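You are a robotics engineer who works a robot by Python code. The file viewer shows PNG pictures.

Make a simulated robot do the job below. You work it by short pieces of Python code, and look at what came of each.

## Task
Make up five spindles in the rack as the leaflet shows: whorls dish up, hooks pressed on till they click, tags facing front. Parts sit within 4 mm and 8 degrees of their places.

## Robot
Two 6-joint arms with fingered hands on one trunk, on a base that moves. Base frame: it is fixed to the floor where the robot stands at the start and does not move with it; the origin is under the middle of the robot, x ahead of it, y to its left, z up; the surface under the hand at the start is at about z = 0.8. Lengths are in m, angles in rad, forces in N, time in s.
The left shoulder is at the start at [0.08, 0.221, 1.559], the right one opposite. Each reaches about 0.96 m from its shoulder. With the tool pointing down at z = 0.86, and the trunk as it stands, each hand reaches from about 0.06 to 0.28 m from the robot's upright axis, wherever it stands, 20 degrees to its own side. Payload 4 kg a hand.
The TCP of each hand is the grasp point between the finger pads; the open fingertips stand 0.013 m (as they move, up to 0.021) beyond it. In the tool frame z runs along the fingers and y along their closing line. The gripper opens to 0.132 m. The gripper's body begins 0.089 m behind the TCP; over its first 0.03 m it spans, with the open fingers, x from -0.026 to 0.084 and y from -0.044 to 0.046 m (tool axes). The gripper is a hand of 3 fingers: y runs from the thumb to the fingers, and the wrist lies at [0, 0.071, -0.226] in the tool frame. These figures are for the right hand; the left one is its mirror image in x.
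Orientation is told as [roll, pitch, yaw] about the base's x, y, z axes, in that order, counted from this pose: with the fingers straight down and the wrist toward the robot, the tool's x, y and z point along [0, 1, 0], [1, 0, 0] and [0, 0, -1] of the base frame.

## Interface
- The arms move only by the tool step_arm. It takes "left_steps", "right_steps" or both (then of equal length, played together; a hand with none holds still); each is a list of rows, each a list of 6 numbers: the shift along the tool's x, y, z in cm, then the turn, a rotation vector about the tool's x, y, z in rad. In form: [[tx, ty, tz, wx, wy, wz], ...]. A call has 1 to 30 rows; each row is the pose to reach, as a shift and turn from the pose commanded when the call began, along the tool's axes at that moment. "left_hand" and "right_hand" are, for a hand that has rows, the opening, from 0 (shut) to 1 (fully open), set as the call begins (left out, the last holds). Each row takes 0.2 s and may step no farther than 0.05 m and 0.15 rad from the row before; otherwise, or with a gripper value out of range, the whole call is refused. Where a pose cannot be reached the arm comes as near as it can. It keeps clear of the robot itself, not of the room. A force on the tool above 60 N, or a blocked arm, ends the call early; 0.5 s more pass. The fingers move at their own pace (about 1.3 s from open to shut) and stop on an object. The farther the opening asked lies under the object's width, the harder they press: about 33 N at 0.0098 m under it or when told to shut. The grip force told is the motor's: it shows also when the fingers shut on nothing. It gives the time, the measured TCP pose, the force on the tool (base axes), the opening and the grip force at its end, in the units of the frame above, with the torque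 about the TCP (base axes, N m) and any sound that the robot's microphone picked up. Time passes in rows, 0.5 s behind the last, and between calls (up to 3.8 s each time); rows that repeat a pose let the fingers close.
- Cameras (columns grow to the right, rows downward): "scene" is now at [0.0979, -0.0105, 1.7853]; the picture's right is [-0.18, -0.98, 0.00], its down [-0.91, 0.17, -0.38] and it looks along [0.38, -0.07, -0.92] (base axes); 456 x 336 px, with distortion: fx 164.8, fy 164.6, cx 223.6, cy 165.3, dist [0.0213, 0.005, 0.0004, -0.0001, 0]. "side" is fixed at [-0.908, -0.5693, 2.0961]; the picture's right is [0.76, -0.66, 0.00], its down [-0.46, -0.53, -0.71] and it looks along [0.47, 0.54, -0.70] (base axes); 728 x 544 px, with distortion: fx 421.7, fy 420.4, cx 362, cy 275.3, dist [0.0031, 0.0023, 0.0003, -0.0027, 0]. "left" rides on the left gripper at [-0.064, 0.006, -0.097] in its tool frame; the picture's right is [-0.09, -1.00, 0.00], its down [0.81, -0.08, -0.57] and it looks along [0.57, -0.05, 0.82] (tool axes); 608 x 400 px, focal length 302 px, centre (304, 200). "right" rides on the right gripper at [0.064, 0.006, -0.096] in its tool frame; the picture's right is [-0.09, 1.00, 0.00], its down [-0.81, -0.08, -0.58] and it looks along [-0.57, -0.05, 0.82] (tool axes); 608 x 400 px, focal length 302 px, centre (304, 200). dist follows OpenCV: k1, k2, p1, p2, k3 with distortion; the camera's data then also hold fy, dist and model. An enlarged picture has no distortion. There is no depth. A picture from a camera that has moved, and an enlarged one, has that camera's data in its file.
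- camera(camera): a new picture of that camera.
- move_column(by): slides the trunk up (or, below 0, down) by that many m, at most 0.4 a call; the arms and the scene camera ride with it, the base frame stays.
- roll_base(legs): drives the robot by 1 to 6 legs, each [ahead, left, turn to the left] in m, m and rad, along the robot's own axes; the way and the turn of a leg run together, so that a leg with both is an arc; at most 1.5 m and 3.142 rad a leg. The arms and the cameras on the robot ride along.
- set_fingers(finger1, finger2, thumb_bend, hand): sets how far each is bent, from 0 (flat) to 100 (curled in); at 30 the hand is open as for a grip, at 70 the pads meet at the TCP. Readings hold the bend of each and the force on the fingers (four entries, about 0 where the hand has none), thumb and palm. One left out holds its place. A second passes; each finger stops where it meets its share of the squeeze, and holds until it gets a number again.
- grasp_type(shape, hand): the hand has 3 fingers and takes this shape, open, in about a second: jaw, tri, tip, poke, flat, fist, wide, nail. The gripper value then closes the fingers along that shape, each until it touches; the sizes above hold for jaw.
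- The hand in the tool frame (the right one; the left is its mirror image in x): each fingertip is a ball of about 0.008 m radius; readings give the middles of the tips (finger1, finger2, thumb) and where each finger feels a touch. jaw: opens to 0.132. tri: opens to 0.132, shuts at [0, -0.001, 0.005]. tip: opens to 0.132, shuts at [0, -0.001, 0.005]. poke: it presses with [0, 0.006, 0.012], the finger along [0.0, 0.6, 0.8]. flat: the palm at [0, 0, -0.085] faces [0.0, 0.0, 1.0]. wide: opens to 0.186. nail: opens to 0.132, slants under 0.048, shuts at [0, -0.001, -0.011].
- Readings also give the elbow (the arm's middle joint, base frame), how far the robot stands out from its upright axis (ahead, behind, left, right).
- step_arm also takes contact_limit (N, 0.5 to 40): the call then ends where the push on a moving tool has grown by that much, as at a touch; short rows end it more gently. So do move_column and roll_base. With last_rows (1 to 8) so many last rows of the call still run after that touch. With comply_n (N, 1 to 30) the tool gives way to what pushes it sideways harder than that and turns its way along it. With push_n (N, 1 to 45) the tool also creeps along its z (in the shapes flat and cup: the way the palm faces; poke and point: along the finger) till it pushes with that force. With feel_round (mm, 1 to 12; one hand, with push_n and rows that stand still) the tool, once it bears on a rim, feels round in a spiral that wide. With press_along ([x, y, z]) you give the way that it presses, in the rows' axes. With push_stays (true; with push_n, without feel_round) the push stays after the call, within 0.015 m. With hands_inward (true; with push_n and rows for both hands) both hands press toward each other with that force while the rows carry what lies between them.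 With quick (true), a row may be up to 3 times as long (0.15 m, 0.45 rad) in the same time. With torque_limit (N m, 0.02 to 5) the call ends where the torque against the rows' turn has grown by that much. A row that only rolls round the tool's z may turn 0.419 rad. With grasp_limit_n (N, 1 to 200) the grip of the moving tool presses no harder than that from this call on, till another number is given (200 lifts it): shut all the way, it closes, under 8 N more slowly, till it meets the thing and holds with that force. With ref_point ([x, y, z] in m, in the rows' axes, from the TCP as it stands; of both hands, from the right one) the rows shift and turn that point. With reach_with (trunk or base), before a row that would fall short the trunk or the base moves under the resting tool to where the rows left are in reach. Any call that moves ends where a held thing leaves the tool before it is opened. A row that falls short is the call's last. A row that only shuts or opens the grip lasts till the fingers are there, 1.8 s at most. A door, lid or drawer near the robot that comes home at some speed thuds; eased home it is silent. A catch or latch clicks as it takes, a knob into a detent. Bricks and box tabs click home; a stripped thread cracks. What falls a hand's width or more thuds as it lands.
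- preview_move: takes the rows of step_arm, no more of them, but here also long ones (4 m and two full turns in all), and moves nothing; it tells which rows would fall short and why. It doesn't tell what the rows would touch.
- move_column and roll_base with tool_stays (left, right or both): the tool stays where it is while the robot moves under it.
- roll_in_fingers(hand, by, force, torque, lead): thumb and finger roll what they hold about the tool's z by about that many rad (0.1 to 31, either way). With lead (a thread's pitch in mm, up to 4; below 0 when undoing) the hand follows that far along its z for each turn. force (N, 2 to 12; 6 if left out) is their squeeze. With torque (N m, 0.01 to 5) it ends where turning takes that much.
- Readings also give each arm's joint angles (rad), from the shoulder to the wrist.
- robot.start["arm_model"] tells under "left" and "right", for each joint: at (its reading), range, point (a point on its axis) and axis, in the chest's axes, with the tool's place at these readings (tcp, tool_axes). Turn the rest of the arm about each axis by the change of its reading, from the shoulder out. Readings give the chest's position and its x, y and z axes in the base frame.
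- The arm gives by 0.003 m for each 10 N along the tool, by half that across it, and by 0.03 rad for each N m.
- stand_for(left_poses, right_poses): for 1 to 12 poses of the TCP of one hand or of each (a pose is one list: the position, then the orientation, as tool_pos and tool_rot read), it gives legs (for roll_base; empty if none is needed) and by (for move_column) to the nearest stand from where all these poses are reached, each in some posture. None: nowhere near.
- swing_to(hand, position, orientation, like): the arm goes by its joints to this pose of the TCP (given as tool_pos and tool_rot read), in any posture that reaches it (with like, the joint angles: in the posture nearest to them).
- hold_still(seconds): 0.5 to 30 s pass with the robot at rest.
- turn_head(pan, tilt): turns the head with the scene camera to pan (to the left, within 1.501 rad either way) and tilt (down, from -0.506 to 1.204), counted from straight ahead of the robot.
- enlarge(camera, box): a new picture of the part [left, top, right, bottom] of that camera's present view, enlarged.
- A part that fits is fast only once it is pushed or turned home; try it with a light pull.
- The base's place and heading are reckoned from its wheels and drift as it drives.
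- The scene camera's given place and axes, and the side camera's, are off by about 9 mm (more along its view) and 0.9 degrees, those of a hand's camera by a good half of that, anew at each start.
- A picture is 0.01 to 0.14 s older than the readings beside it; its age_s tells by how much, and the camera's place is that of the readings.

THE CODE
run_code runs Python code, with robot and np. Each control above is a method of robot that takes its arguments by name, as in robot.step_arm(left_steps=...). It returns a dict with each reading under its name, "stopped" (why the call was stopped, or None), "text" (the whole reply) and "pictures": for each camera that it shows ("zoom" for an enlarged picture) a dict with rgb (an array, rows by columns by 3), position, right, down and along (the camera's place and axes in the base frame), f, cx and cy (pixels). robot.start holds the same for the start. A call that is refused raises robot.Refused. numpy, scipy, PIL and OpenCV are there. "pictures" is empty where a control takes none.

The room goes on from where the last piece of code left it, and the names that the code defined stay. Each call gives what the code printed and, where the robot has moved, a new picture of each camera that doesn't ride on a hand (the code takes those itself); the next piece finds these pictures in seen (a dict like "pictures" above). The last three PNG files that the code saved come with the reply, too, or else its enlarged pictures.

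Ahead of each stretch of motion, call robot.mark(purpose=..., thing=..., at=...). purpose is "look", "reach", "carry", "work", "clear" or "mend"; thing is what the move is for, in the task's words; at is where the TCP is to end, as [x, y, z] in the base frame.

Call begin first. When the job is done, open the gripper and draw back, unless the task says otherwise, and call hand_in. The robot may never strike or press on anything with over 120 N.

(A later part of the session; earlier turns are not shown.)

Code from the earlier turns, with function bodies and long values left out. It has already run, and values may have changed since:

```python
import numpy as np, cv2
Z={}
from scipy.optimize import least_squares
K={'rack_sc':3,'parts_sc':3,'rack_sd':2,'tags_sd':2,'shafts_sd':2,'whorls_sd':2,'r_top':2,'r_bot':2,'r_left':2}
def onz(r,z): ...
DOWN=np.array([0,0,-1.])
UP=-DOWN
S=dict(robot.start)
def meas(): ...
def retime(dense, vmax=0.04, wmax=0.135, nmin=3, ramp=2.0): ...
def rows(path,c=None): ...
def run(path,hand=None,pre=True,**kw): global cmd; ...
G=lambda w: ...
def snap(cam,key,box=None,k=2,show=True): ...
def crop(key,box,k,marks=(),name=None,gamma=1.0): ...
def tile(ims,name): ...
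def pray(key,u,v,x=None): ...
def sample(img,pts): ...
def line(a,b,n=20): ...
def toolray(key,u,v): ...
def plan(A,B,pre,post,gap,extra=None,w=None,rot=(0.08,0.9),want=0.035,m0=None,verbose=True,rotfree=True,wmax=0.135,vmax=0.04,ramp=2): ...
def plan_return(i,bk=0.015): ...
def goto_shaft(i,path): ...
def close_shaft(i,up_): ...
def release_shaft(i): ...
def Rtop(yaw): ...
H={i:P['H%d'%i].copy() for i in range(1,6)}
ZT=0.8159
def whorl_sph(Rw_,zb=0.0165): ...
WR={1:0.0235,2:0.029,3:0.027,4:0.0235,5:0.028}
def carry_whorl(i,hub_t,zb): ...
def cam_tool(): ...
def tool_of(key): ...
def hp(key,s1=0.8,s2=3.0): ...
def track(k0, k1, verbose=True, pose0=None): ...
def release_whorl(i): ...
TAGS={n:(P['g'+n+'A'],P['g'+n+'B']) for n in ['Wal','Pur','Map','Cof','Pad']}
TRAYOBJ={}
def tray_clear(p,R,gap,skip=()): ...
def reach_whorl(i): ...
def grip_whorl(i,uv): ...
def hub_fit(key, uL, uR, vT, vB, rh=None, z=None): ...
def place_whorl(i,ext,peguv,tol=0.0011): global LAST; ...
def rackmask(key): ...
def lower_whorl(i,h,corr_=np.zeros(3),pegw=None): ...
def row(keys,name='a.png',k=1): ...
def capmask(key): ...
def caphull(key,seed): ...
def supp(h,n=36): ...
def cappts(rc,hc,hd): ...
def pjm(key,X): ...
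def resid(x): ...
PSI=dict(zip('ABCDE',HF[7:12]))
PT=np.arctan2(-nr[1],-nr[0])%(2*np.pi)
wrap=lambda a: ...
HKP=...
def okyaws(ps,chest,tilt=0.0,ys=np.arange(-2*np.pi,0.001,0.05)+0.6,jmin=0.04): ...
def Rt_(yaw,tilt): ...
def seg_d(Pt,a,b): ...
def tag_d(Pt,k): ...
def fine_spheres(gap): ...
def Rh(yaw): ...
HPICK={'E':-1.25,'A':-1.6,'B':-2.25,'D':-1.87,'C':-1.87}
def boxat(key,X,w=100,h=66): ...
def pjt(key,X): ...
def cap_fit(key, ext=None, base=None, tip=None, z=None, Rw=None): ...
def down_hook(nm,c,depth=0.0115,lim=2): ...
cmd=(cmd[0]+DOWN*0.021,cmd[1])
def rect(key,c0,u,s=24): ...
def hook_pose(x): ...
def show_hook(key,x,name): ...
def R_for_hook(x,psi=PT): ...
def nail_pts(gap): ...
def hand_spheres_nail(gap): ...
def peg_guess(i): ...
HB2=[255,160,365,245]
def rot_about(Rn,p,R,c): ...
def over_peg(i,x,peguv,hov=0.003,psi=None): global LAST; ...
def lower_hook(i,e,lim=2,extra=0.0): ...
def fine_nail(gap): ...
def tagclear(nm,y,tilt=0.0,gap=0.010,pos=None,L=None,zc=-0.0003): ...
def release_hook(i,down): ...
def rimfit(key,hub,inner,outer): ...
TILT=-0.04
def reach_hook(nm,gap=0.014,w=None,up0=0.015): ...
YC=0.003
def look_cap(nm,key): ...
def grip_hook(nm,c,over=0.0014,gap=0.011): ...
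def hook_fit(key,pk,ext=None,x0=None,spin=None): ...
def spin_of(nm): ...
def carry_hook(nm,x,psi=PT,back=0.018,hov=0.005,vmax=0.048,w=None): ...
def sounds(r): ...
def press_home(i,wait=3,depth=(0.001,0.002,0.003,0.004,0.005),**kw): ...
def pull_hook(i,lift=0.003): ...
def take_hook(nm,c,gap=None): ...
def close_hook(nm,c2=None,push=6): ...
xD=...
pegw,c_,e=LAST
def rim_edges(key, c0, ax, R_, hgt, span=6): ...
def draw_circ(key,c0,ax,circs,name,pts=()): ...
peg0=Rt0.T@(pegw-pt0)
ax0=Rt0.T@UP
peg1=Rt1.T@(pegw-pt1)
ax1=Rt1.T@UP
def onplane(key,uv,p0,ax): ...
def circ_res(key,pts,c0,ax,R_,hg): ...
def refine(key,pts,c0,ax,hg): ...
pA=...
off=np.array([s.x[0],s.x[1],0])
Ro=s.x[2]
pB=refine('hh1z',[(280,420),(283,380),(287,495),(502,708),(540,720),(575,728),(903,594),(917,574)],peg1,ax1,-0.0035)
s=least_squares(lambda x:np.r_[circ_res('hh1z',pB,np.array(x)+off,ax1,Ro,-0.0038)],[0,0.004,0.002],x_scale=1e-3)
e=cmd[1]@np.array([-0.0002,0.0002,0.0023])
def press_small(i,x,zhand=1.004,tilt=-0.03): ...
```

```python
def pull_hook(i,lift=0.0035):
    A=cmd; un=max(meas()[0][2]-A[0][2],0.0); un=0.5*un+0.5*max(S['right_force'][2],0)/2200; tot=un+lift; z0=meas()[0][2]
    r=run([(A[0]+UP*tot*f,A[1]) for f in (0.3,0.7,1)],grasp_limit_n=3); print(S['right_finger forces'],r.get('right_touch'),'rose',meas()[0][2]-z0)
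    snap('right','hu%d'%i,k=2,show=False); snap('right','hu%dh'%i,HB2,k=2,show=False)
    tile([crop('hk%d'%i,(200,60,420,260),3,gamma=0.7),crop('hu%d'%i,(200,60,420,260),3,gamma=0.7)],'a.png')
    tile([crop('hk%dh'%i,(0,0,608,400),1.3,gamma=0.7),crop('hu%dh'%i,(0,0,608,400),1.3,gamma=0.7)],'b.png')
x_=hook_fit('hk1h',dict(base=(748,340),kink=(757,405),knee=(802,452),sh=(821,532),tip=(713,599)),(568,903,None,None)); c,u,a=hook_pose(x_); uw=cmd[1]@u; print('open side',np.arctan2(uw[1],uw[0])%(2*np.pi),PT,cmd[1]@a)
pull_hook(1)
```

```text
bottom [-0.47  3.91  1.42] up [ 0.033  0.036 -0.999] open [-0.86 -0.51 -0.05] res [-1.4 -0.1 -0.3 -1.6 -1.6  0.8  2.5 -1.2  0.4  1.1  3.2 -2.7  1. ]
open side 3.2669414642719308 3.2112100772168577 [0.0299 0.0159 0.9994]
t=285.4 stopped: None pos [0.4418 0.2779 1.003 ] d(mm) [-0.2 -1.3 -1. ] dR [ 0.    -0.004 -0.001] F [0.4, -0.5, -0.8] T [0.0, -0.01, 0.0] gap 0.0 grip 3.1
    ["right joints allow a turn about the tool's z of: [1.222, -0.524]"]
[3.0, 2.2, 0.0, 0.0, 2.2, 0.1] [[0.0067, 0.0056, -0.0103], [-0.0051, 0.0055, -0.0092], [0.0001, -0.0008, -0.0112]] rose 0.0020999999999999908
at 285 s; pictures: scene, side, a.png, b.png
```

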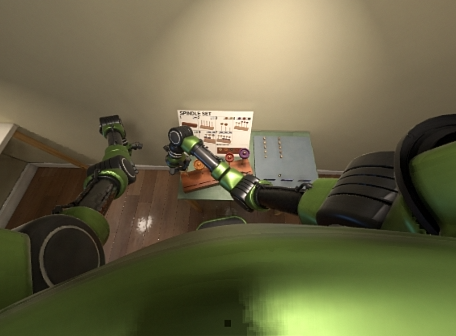

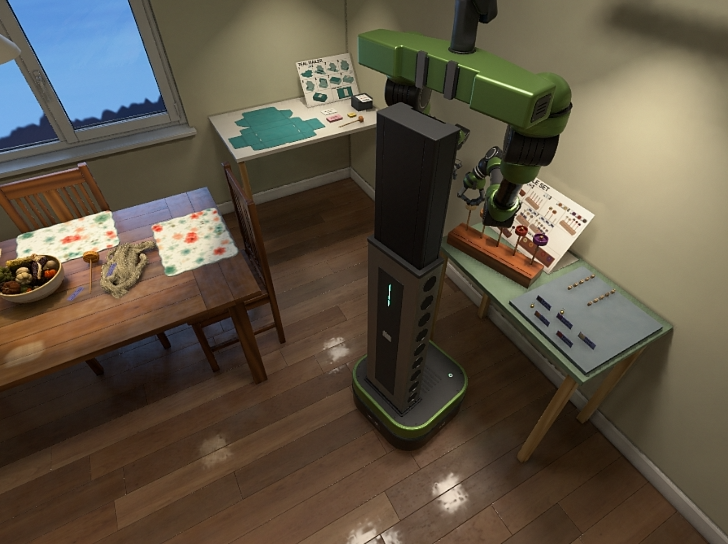

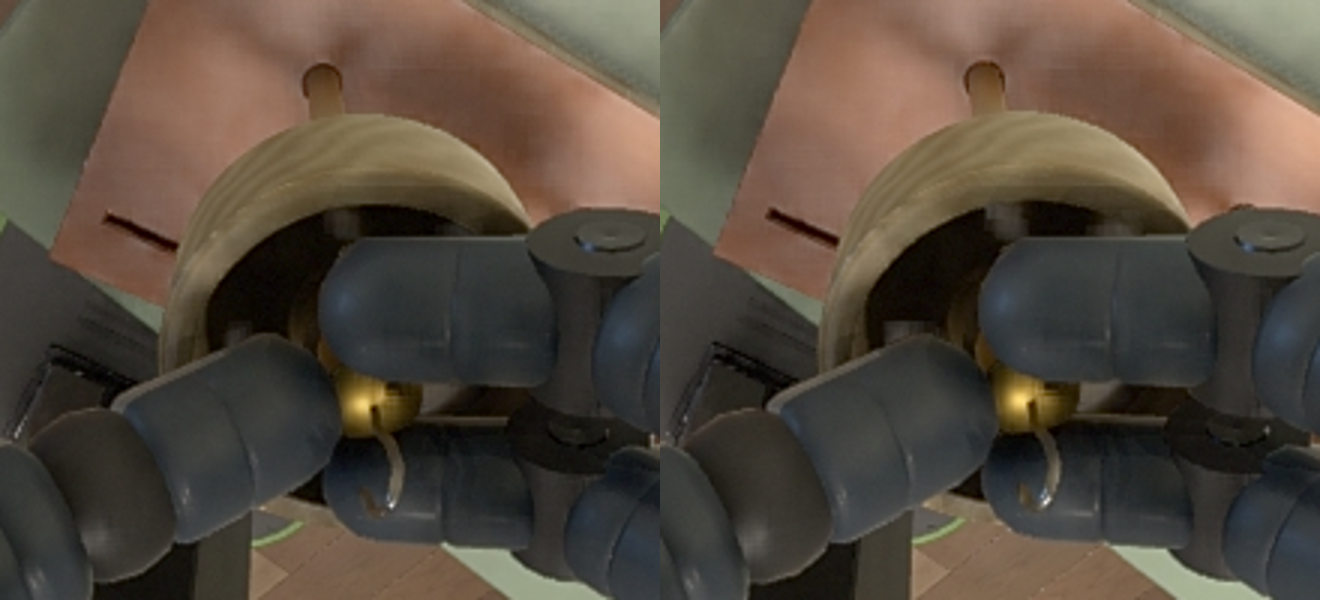

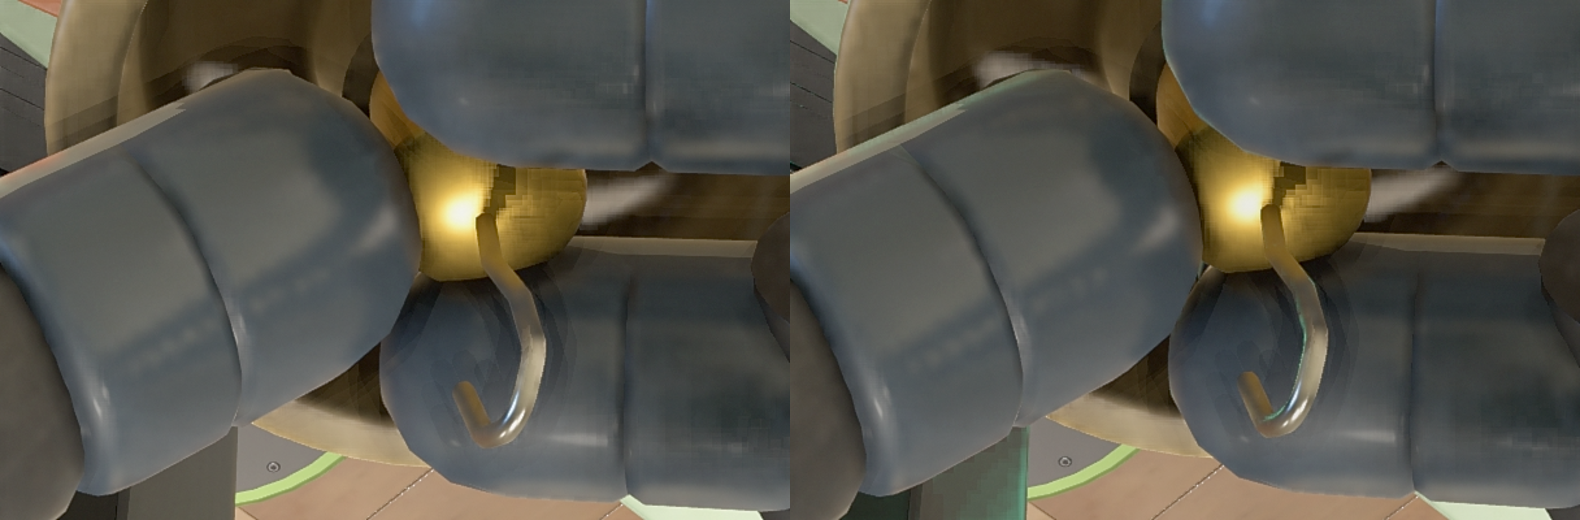

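```python
WR[1]=0.0252
release_hook(1,0.0022)
snap('right','hr1',k=2,show=False); snap('right','hr1z',boxat('hr1',H[1]*[1,1,0]+UP*1.005,200,132),k=2,show=False); crop('hr1z',(0,0,608,400),2,[],'a.png',gamma=0.7)
HKP['B']=np.array([0.3042,-0.1765,ZT]); HKP['C']=np.array([0.3635,-0.2700,ZT])
print('C seen',onz(pray('haD',272,34),ZT+0.0132),'B seen',onz(pray('haD',131,459),ZT+0.0132),onz(pray('haA',718,600),ZT+0.0132))
for nm,y in (('B',1.78),('B',1.65),('C',1.23)):
    A=cmd; R=Rh(y); gp=HKP[nm]-Rtop(y)[:,1]*YC; b0=(gp+UP*0.036,R)
    path=plan(A,b0,[A[0]+UP*0.015],[b0[0]+UP*0.07],0.014,rot=(0.05,0.92),want=0.04,vmax=0.045,wmax=0.145)
    print(nm,y,robot.preview_move(right_steps=rows(path+[(gp,R)]))['text'].split('\n')[0][:200])
```

```text
t=286.2 stopped: None pos [0.4408 0.2792 0.9996] d(mm) [-1.2 -0.  -2.2] dR [ 0.    -0.004 -0.001] F [-0.3, -0.3, -0.7] T [0.0, 0.02, 0.01] gap 0.0 grip 3.1
    ["right joints allow a turn about the tool's z of: [1.222, -0.524]"]
t=287.6 stopped: None pos [0.4424 0.2778 1.0417] d(mm) [ 0.4 -1.4 -0.1] dR [ 0.    -0.004 -0.001] F [0.2, 0.5, 1.0] T [-0.02, 0.0, 0.01] gap 0.0122 grip 0.1
    ["right joints allow a turn about the tool's z of: [1.222, -0.349]"]
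C seen [ 0.364  -0.2708  0.8291] B seen [ 0.3049 -0.1759  0.8291] [ 0.3006 -0.1759  0.8291]
rows 24 elbow 0.019 jm 0.12 dq 0.18 qend [ 0.18 -0.39 -0.    1.72 -0.66 -1.15 -1.73] {'trayparts': 0.036, 'sp1': 0.027, 'sp2': 0.039, 'sp3': 0.04, 'sp4': 0.053}
B 1.78 every row is in reach
rows 23 elbow 0.022 jm 0.12 dq 0.19 qend [ 0.17 -0.37 -0.    1.71 -0.67 -1.24 -1.62] {'trayparts': 0.036, 'sp1': 0.028, 'sp2': 0.039, 'sp3': 0.039, 'sp4': 0.052}
B 1.65 every row is in reach
rows 20 elbow 0.024 jm 0.12 dq 0.25 qend [ 0.41 -0.09 -0.    1.47 -0.67 -1.37 -1.51] {'trayparts': 0.036, 'sp1': 0.034, 'sp2': 0.04, 'sp3': 0.039, 'sp4': 0.043, 'sp5': 0.041}
C 1.23 every row is in reach
at 288 s; pictures: scene, side, a.png
```

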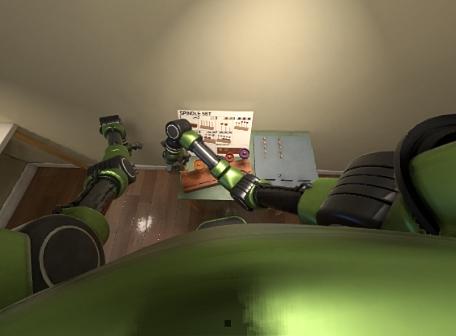

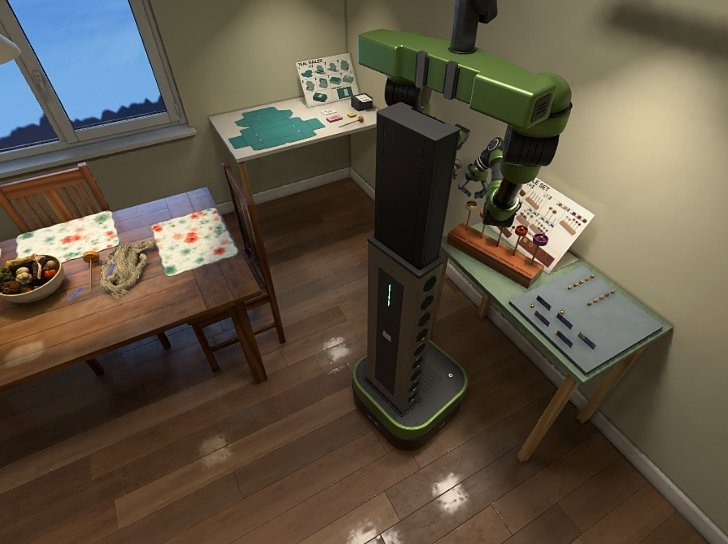

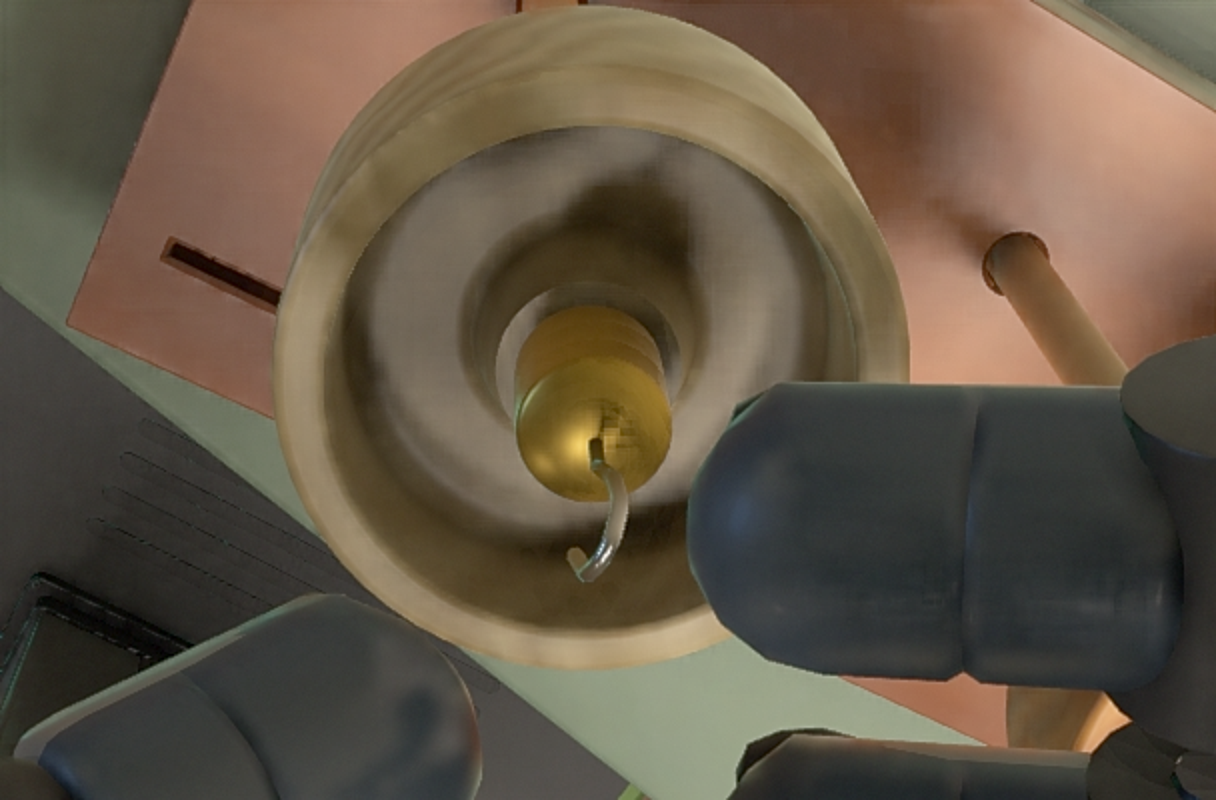

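```python
reach_hook('C',gap=0.014)
```

```text
rows 21 elbow 0.027 jm 0.12 dq 0.24 qend [ 0.41 -0.09 -0.    1.47 -0.67 -1.37 -1.51] {'trayparts': 0.037, 'sp1': 0.031, 'sp2': 0.04, 'sp3': 0.039, 'sp4': 0.043, 'sp5': 0.041}
t=292.1 stopped: None pos [ 0.3621 -0.2733  0.8526] d(mm) [-0.4 -0.5  0.7] dR [0.002 0.    0.001] F [-0.2, -0.3, 0.4] T [-0.02, 0.0, -0.03] gap 0.014 grip 0.0
    ["right joints allow a turn about the tool's z of: [1.396, -1.222]"]
ext 383.0 681.0 123.0 491.0
at 292 s; pictures: scene, side, haC.png, haCz.png
```

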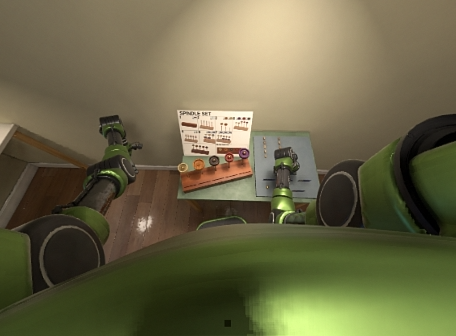

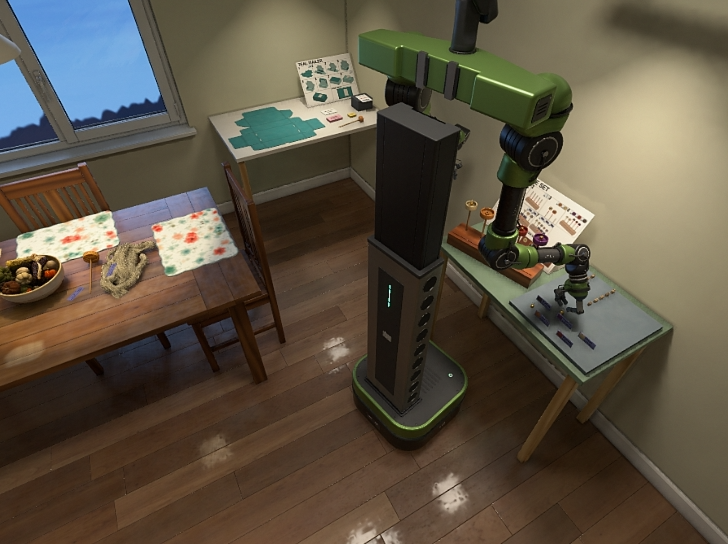

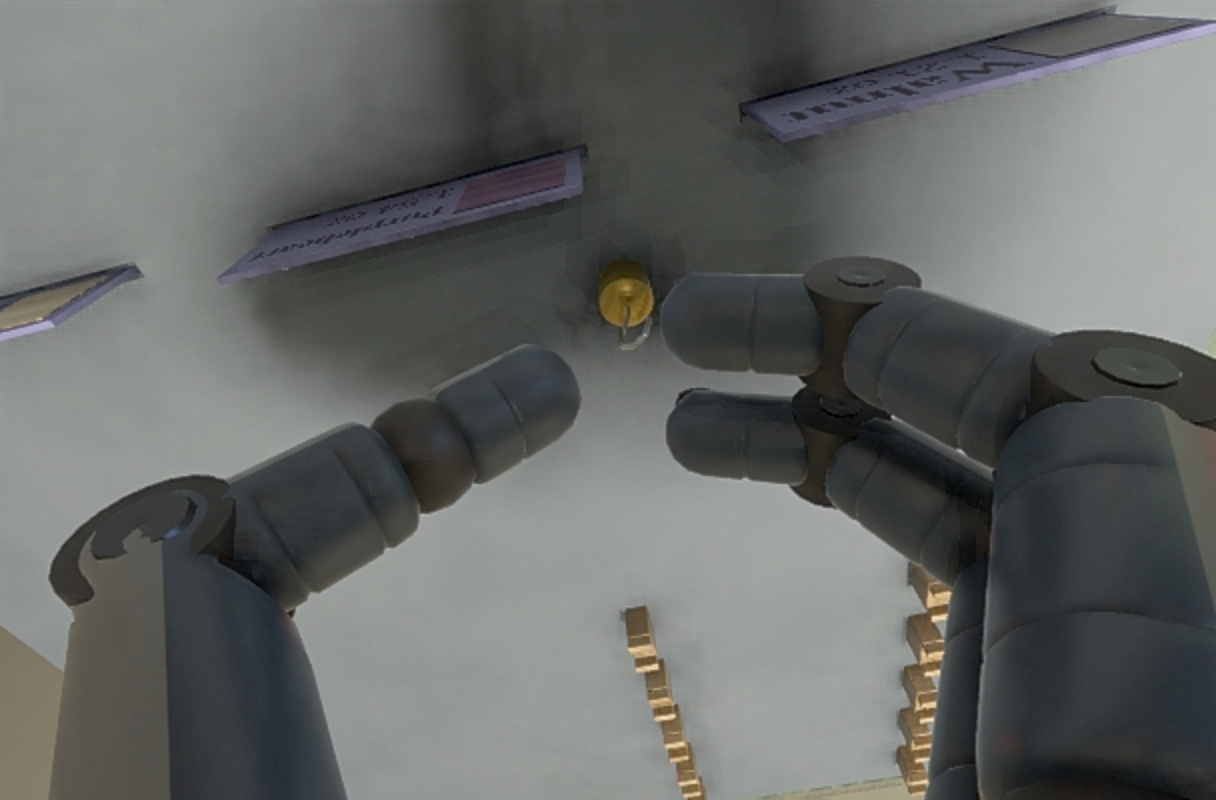

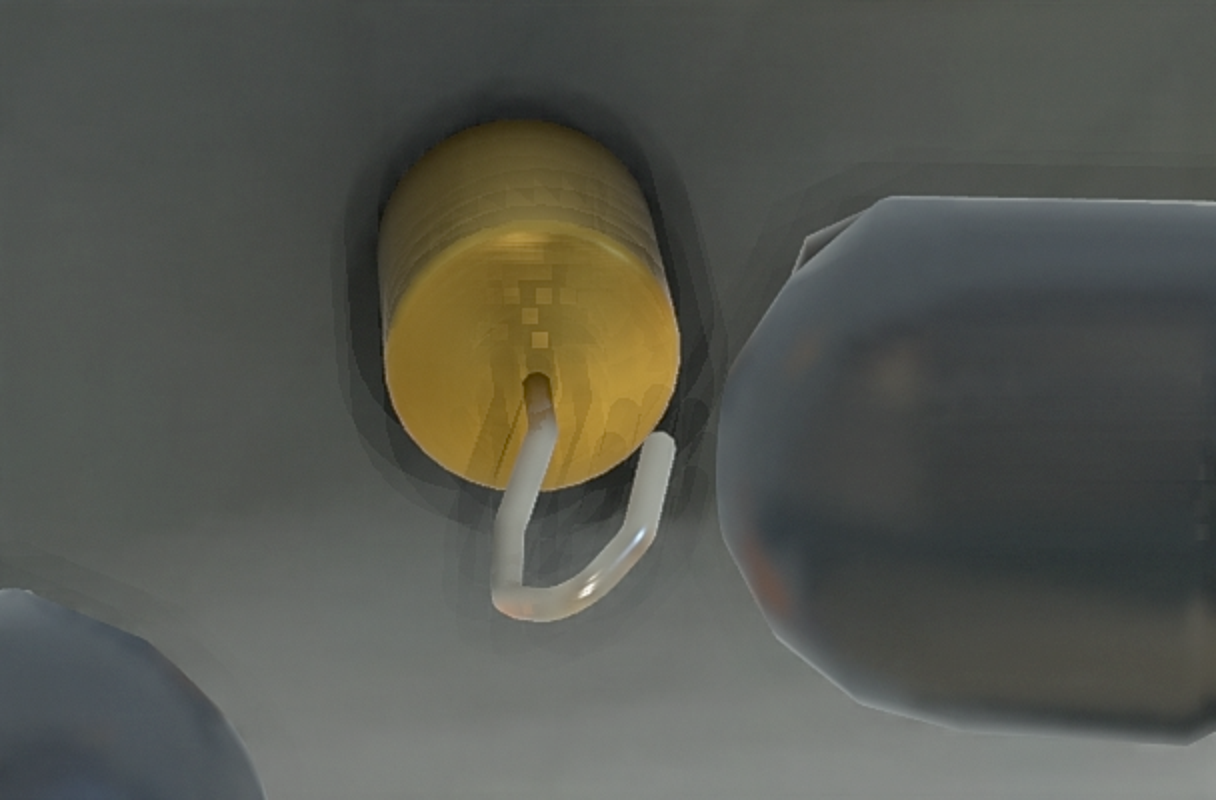

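```python
c,ps,e=cap_fit('haCz',(378,681,119,492),(537,383),(660,443)); V=Rtop(HPICK['C']); print(c,V.T@c,ps,PSI['C'],e); PSI['C']=ps
pt,Rt=tool_of('haC'); capw=pt+c; print('cap',capw)
print('Pur',onz(pray('haC',582,189),0.843),TAGS['Pur'][0],'Wal',onz(pray('haC',781,138),0.843),TAGS['Wal'][1])
tc=tagclear('C',HPICK['C'],TILT,0.014,pos=capw*[1,1,0]+UP*ZT)[:2]; print(tc)
if tc[1]>0.005:
    c2=grip_hook('C',c,gap=None); crop('hdC',(0,0,608,400),2,[],'a.png',gamma=0.6)
```

```text
[ 0.0017  0.0018 -0.0362] [-0.001   0.0023  0.0362] 1.700035694021783 1.6885097352704244 [ 1.7 -1.3 -2.1 -0.8  0.1  2.5 -0.4  0.3]
cap [ 0.3624 -0.2724  0.8153]
Pur [ 0.3316 -0.268   0.843 ] [ 0.334  -0.2673  0.8425] Wal [ 0.3386 -0.2346  0.843 ] [ 0.341  -0.2331  0.8431]
('Wal', np.float64(0.010814574340179727))
t=294.4 stopped: None pos [ 0.363  -0.2751  0.8175] d(mm) [ 0.  -1.1  2.8] dR [-0.002 -0.002  0.001] F [0.8, -1.1, 3.4] T [-0.08, 0.01, 0.0] gap 0.0144 grip 0.0
    ["right joints allow a turn about the tool's z of: [4.887, -1.222]"]
[None, None, [0.0002, -0.0144, -0.002]] [0.0, 0.0, 0.0, 0.1, 3.3, 0.0]
cap now [ 0.6  3.2 -0.3] [-2.5  2.3  0.2]
at 294 s; pictures: scene, side, a.png
```

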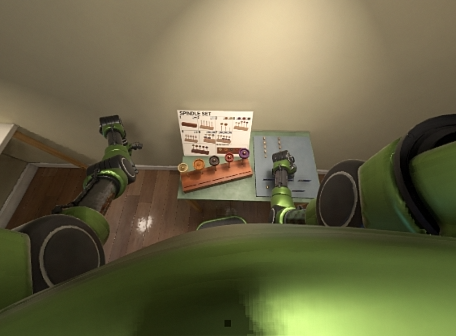

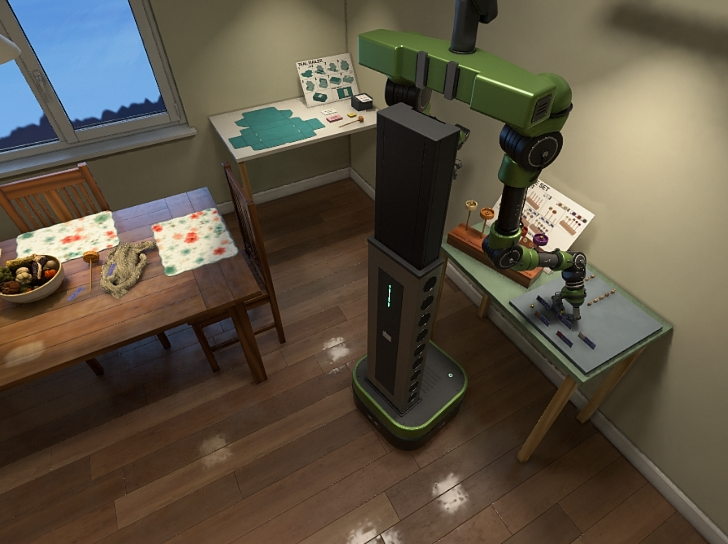

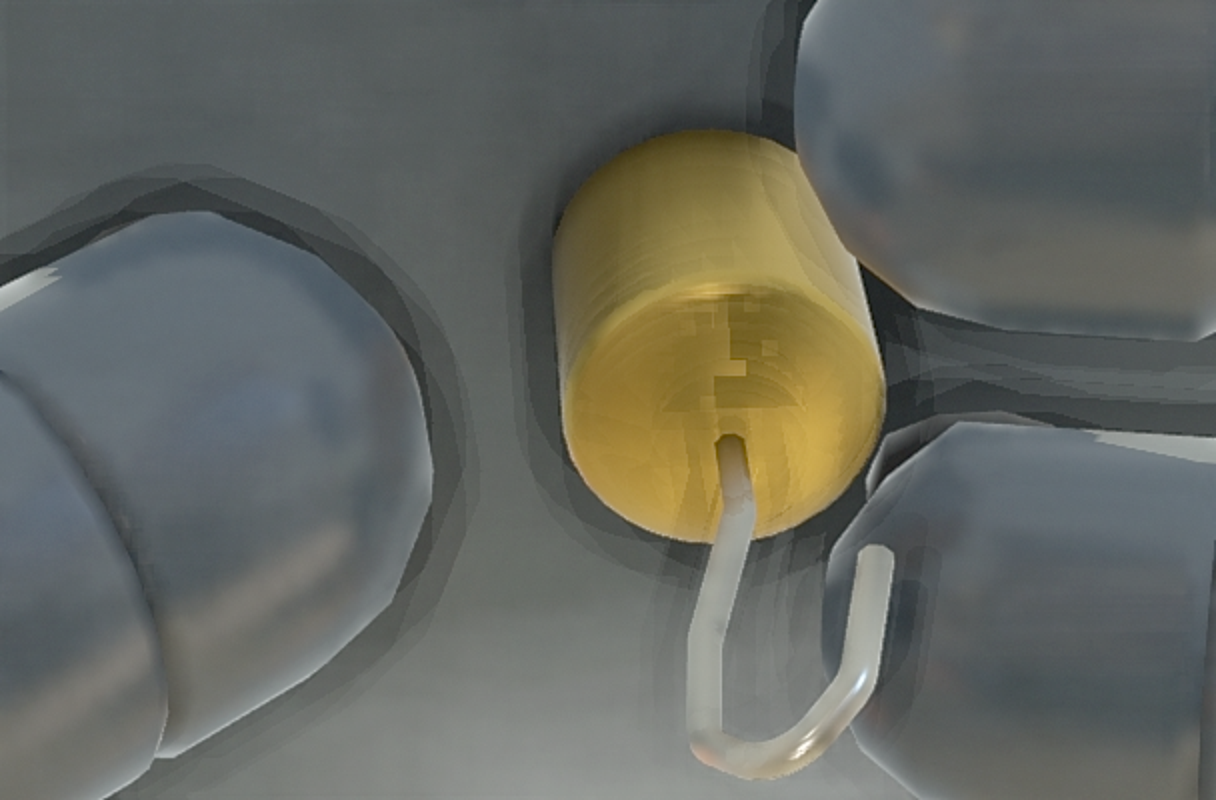

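```python
close_hook('C',None,push=7)
```

```text
t=296.3 stopped: None pos [ 0.3632 -0.2759  0.8151] d(mm) [ 0.  -1.9  3. ] dR [-0.003 -0.001  0.001] F [-1.5, -2.1, 6.1] T [-0.02, 0.02, 0.01] gap 0.0025 grip 2.5
    ["right joints allow a turn about the tool's z of: [4.887, -1.222]"]
[[0.0066, 0.0056, -0.0111], [-0.0046, 0.0058, -0.012], [0.0, -0.0058, -0.0055]] [2.4, 1.7, 0.0, 0.0, 8.7, 0.1] [[0.0116, 0.008, -0.0112], [-0.0115, 0.0085, -0.0112], [0.0001, -0.0093, -0.0134]]
at 296 s; pictures: scene, side, hgC.png
```

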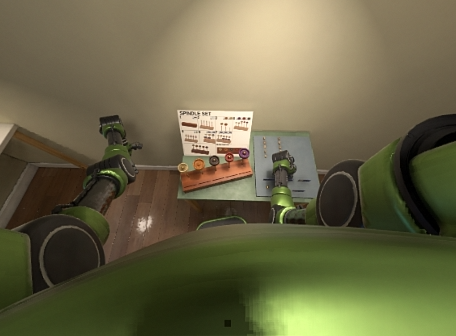

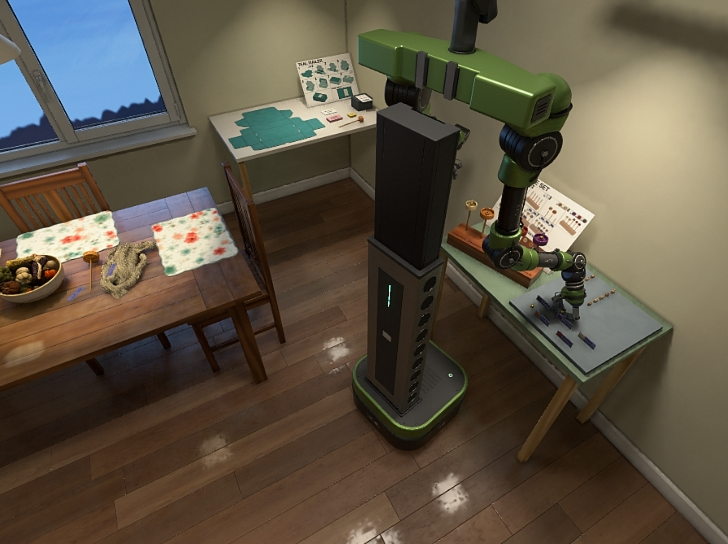

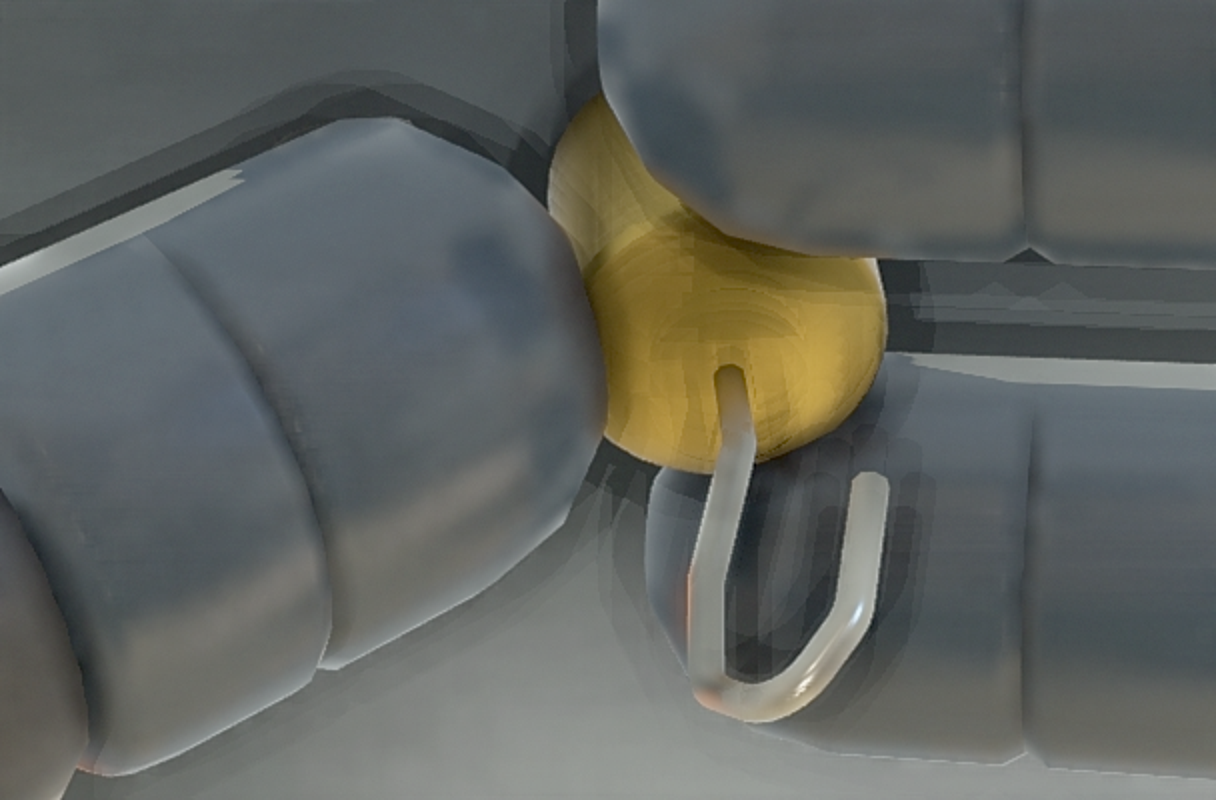

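```python
xg=hook_fit('hgC',dict(base=(730,376),kink=(740,446),knee=(707,578),sh=(707,675),tip=(871,483)),(548,888,None,474),spin=spin_of('C')); print('true up',cmd[1].T@UP)
del TRAYOBJ['hookC']
xC=np.array([-0.0002,0.0037,0.0005,-0.052,0,xg[5]])
carry_hook('C',xC)
```

```text
bottom [-0.21  3.08 -0.72] up [ 0.008  0.041 -0.999] open [0.5  0.86 0.04] res [-0.8  1.2 -0.3 -1.3  0.  -0.1 -0.1  1.5  1.9 -0.6  2.3 -2.9 -0.4  0.8 -1.9]
true up [ 0.      0.0399 -0.9992]
rows 15 elbow 0.056 jm 0.17 dq 0.14 qend [-0.81  0.19  0.    1.61 -0.7  -1.54 -1.94] {'sp1': 0.06, 'sp2': 0.028, 'sp3': 0.035, 'sp4': 0.032, 'sp5': 0.039}
t=300.5 stopped: None pos [0.4588 0.2061 1.0158] d(mm) [-0.5 -1.7 -0.7] dR [-0.006  0.002 -0.002] F [-0.8, 0.3, -0.5] T [-0.02, -0.03, -0.01] gap 0.0013 grip 2.0
    ["right joints allow a turn about the tool's z of: [0.698, -0.873]"]
[1.6, 1.5, 0.1, 0.0, 1.6, 0.1] [[0.0053, 0.0061, -0.01], [-0.0044, 0.0061, -0.0098], [0.0003, -0.002, -0.0093]]
at 300 s; pictures: scene, side, a.png, b.png
```

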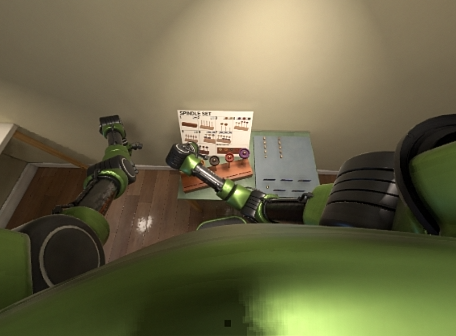

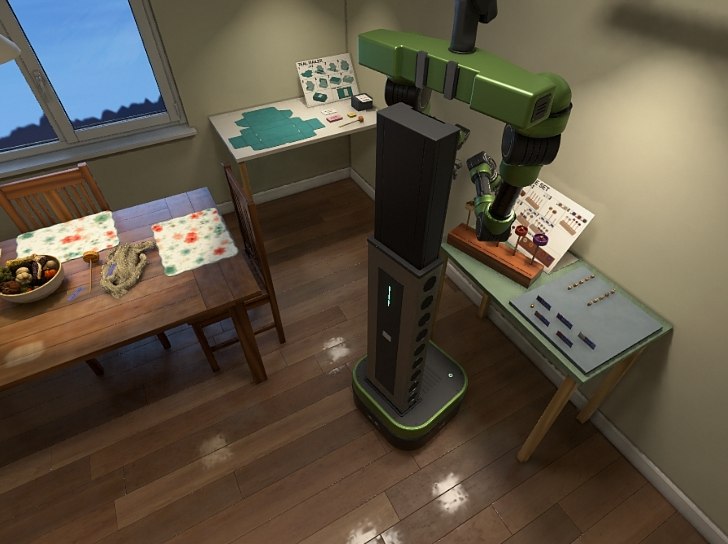

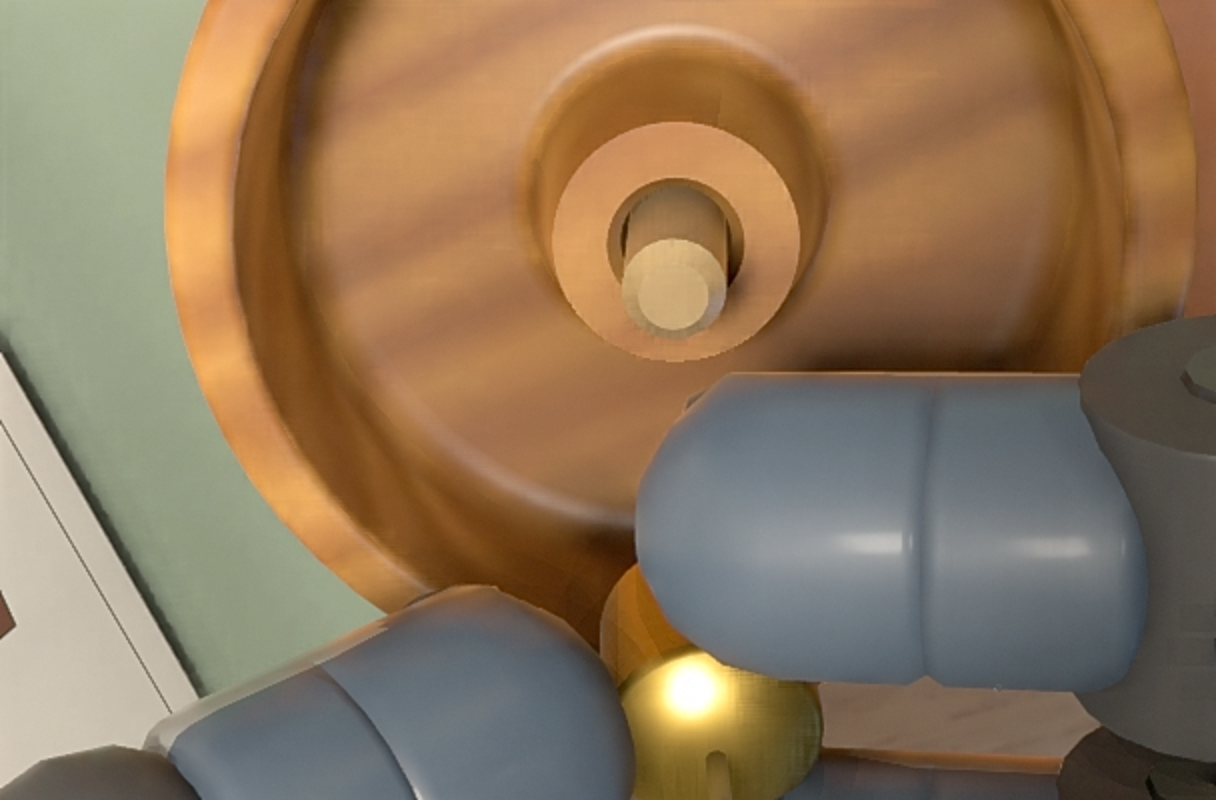

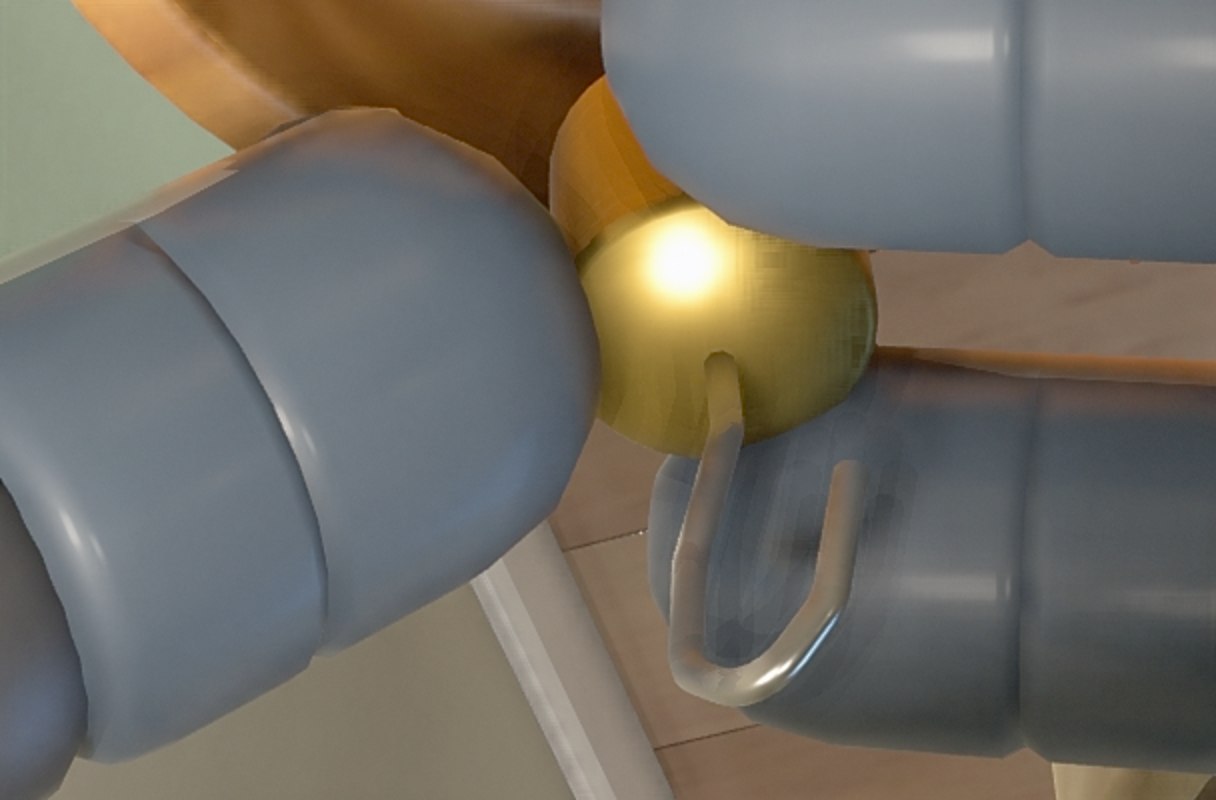

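```python
xC=hook_fit('hp2h',dict(base=(720,363),kink=(728,432),knee=(690,563),sh=(686,660),tip=(848,471)),(549,879,None,458),spin=xg[5])
over_peg(2,xC,(673,297))
pegw,c_,e=LAST
snap('right','hh2z',[225,75,415,240],k=2,show=False)
pt1,Rt1=tool_of('hh2z'); peg1=c_+Rt1.T@e; ax1=Rt1.T@UP
pt0,Rt0=tool_of('hp2z'); peg0=Rt0.T@(pegw-pt0); ax0=Rt0.T@UP
pA=refine('hp2z',[(164,200),(170,110),(190,30),(185,340),(240,460),(310,550),(375,605),(1196,180),(1186,80),(1190,290)],peg0,ax0,-0.0035)
s=least_squares(lambda x:np.r_[circ_res('hp2z',pA,peg0+[x[0],x[1],0],ax0,x[2],-0.0038)],[0,0,0.029],x_scale=1e-3); print(s.x*1000,np.round(s.fun,2)); off=np.array([s.x[0],s.x[1],0]); Ro=s.x[2]
draw_circ('hh2z',peg1+off,ax1,[(Ro,-0.0038)],'a.png')
```

```text
bottom [-0.1   3.14  0.27] up [-0.005  0.014 -1.   ] open [0.54 0.84 0.01] res [-0.4  0.7 -1.4 -0.9  0.2  0.9 -0.2  2.6  2.2 -1.2  2.3 -2.6 -0.3  0.4 -1.3]
peg [0.4482 0.1933 1.0088] lean [ 0.1 -0.2] in tool [17.7  3.1  7.4]
level by [0.0336 0.0567 0.    ]
t=301.4 stopped: None pos [0.4499 0.1917 1.0117] d(mm) [-1.5 -0.  -0.5] dR [ 0.001  0.004 -0.001] F [-0.2, 0.0, -0.2] T [0.0, -0.01, 0.0] gap 0.0013 grip 1.9
    ["right joints allow a turn about the tool's z of: [0.698, -0.873]"]
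track n 2495 corr 0.97 dx [-0.23 -0.25 -0.49] drot [-0.      0.0001  0.002 ]
peg - cap (base, mm) [ 0.79 -0.42 -1.84] tool [ 0.04 -0.92  1.82]
[-0.2611 -0.1065 29.7177] [-0.01 -0.   -0.05  0.05  0.01  0.02 -0.02  0.01  0.09 -0.09]
at 301 s; pictures: scene, side, b.png, a.png
```

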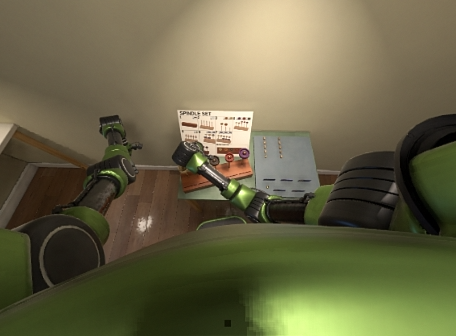

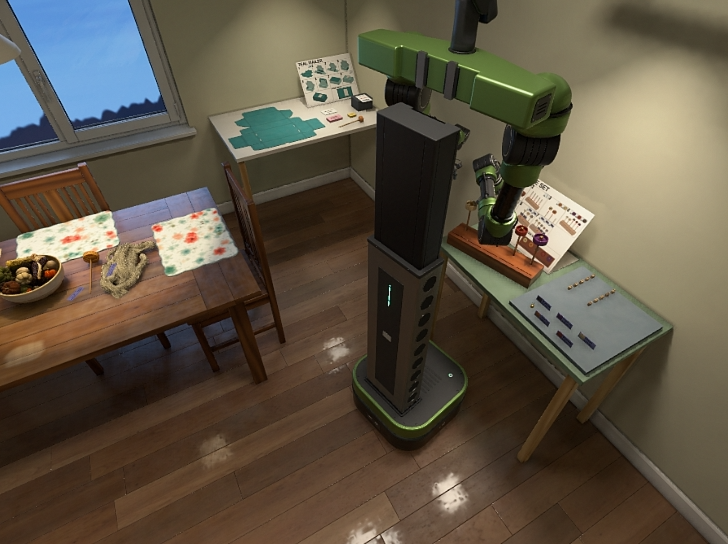

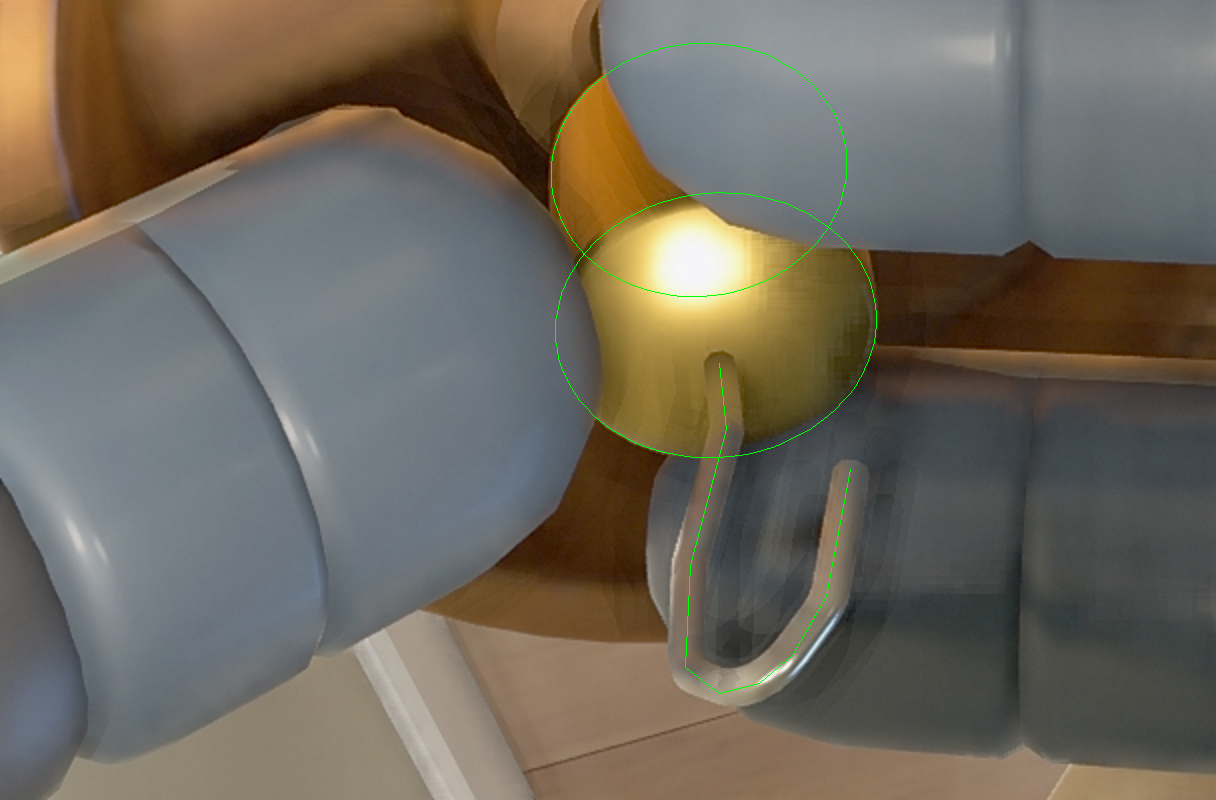

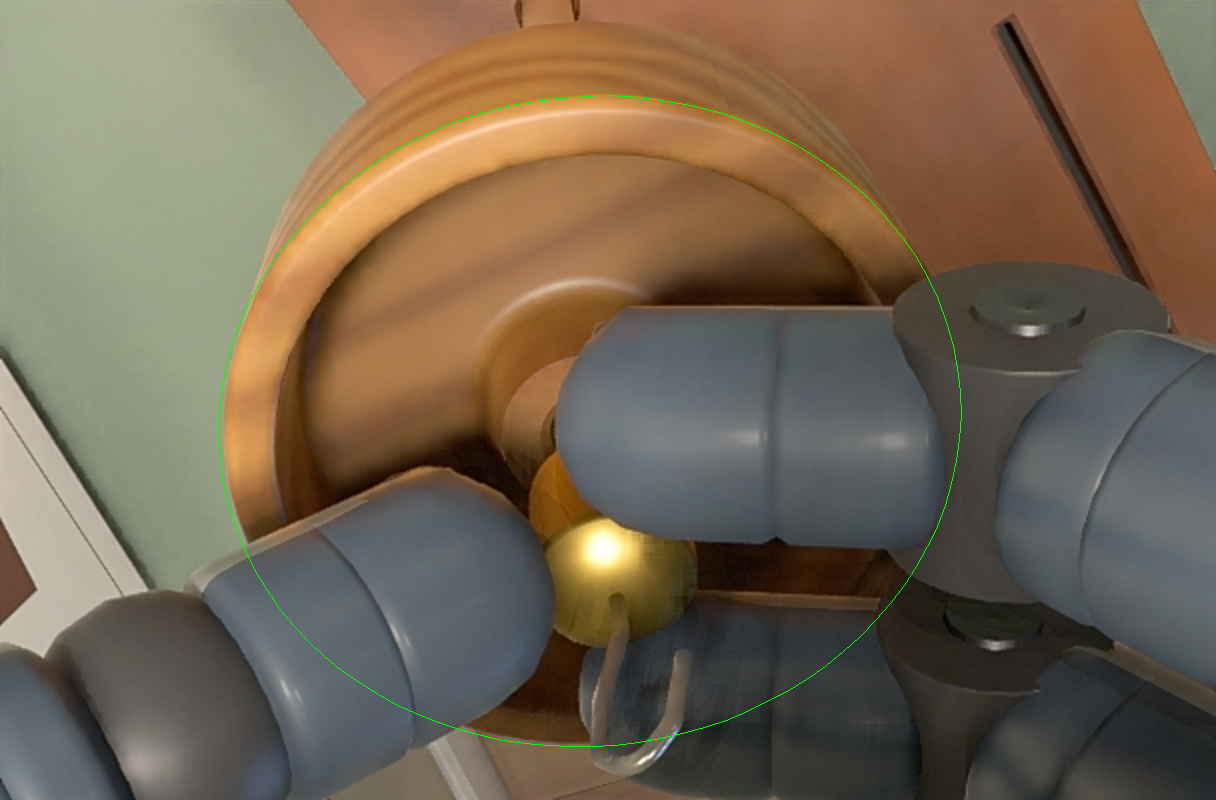

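```python
e2=e*[0.75,0.75,1]
r=lower_hook(2,e2)
p1,R1=track('hp2','hl2'); pin=R1.T@(pegw-p1); print('peg in tool',np.round(pin*1000,2))
show_hook('hl2h',xC,'a.png')
ff=S['right_finger forces']
if r['stopped'] is None and pin[2]<-0.006 and max(ff)<2.6 and S['right_force'][2]<1.8:
    d0=np.abs(np.asarray(Z['hl2h']['rgb'],float).mean(2)[200:360,320:450]-np.asarray(Z['hh2h']['rgb'],float).mean(2)[200:360,320:450]).mean(); print('change of the wire in the picture',d0)
    if d0<9: r=press_home(2,wait=0,depth=(0.0004,0.001,0.002,0.003,0.004,0.0048))
```

```text
t=303.4 stopped: None pos [0.4523 0.1921 1.0009] d(mm) [ 0.3  0.7 -1. ] dR [ 0.001  0.004 -0.001] F [-0.3, -0.1, 0.5] T [-0.03, -0.01, -0.02] gap 0.0013 grip 2.4
    ["right joints allow a turn about the tool's z of: [0.698, -0.873]"]
went 0.010338080628701007 top at 0.0018380806287010554 [1.6, 1.3, 0.0, 0.0, 1.6, 0.0] [[0.007, 0.0062, -0.01], [-0.005, 0.0068, -0.0095], [-0.0003, -0.0025, -0.0098]] []
track n 2480 corr 0.98 dx [-1.06 -0.69  0.05] drot [-0.      0.0005  0.0023]
peg in tool [-0.45  3.7  -6.01]
change of the wire in the picture 9.207788461538462
at 303 s; pictures: scene, side, a.png
```

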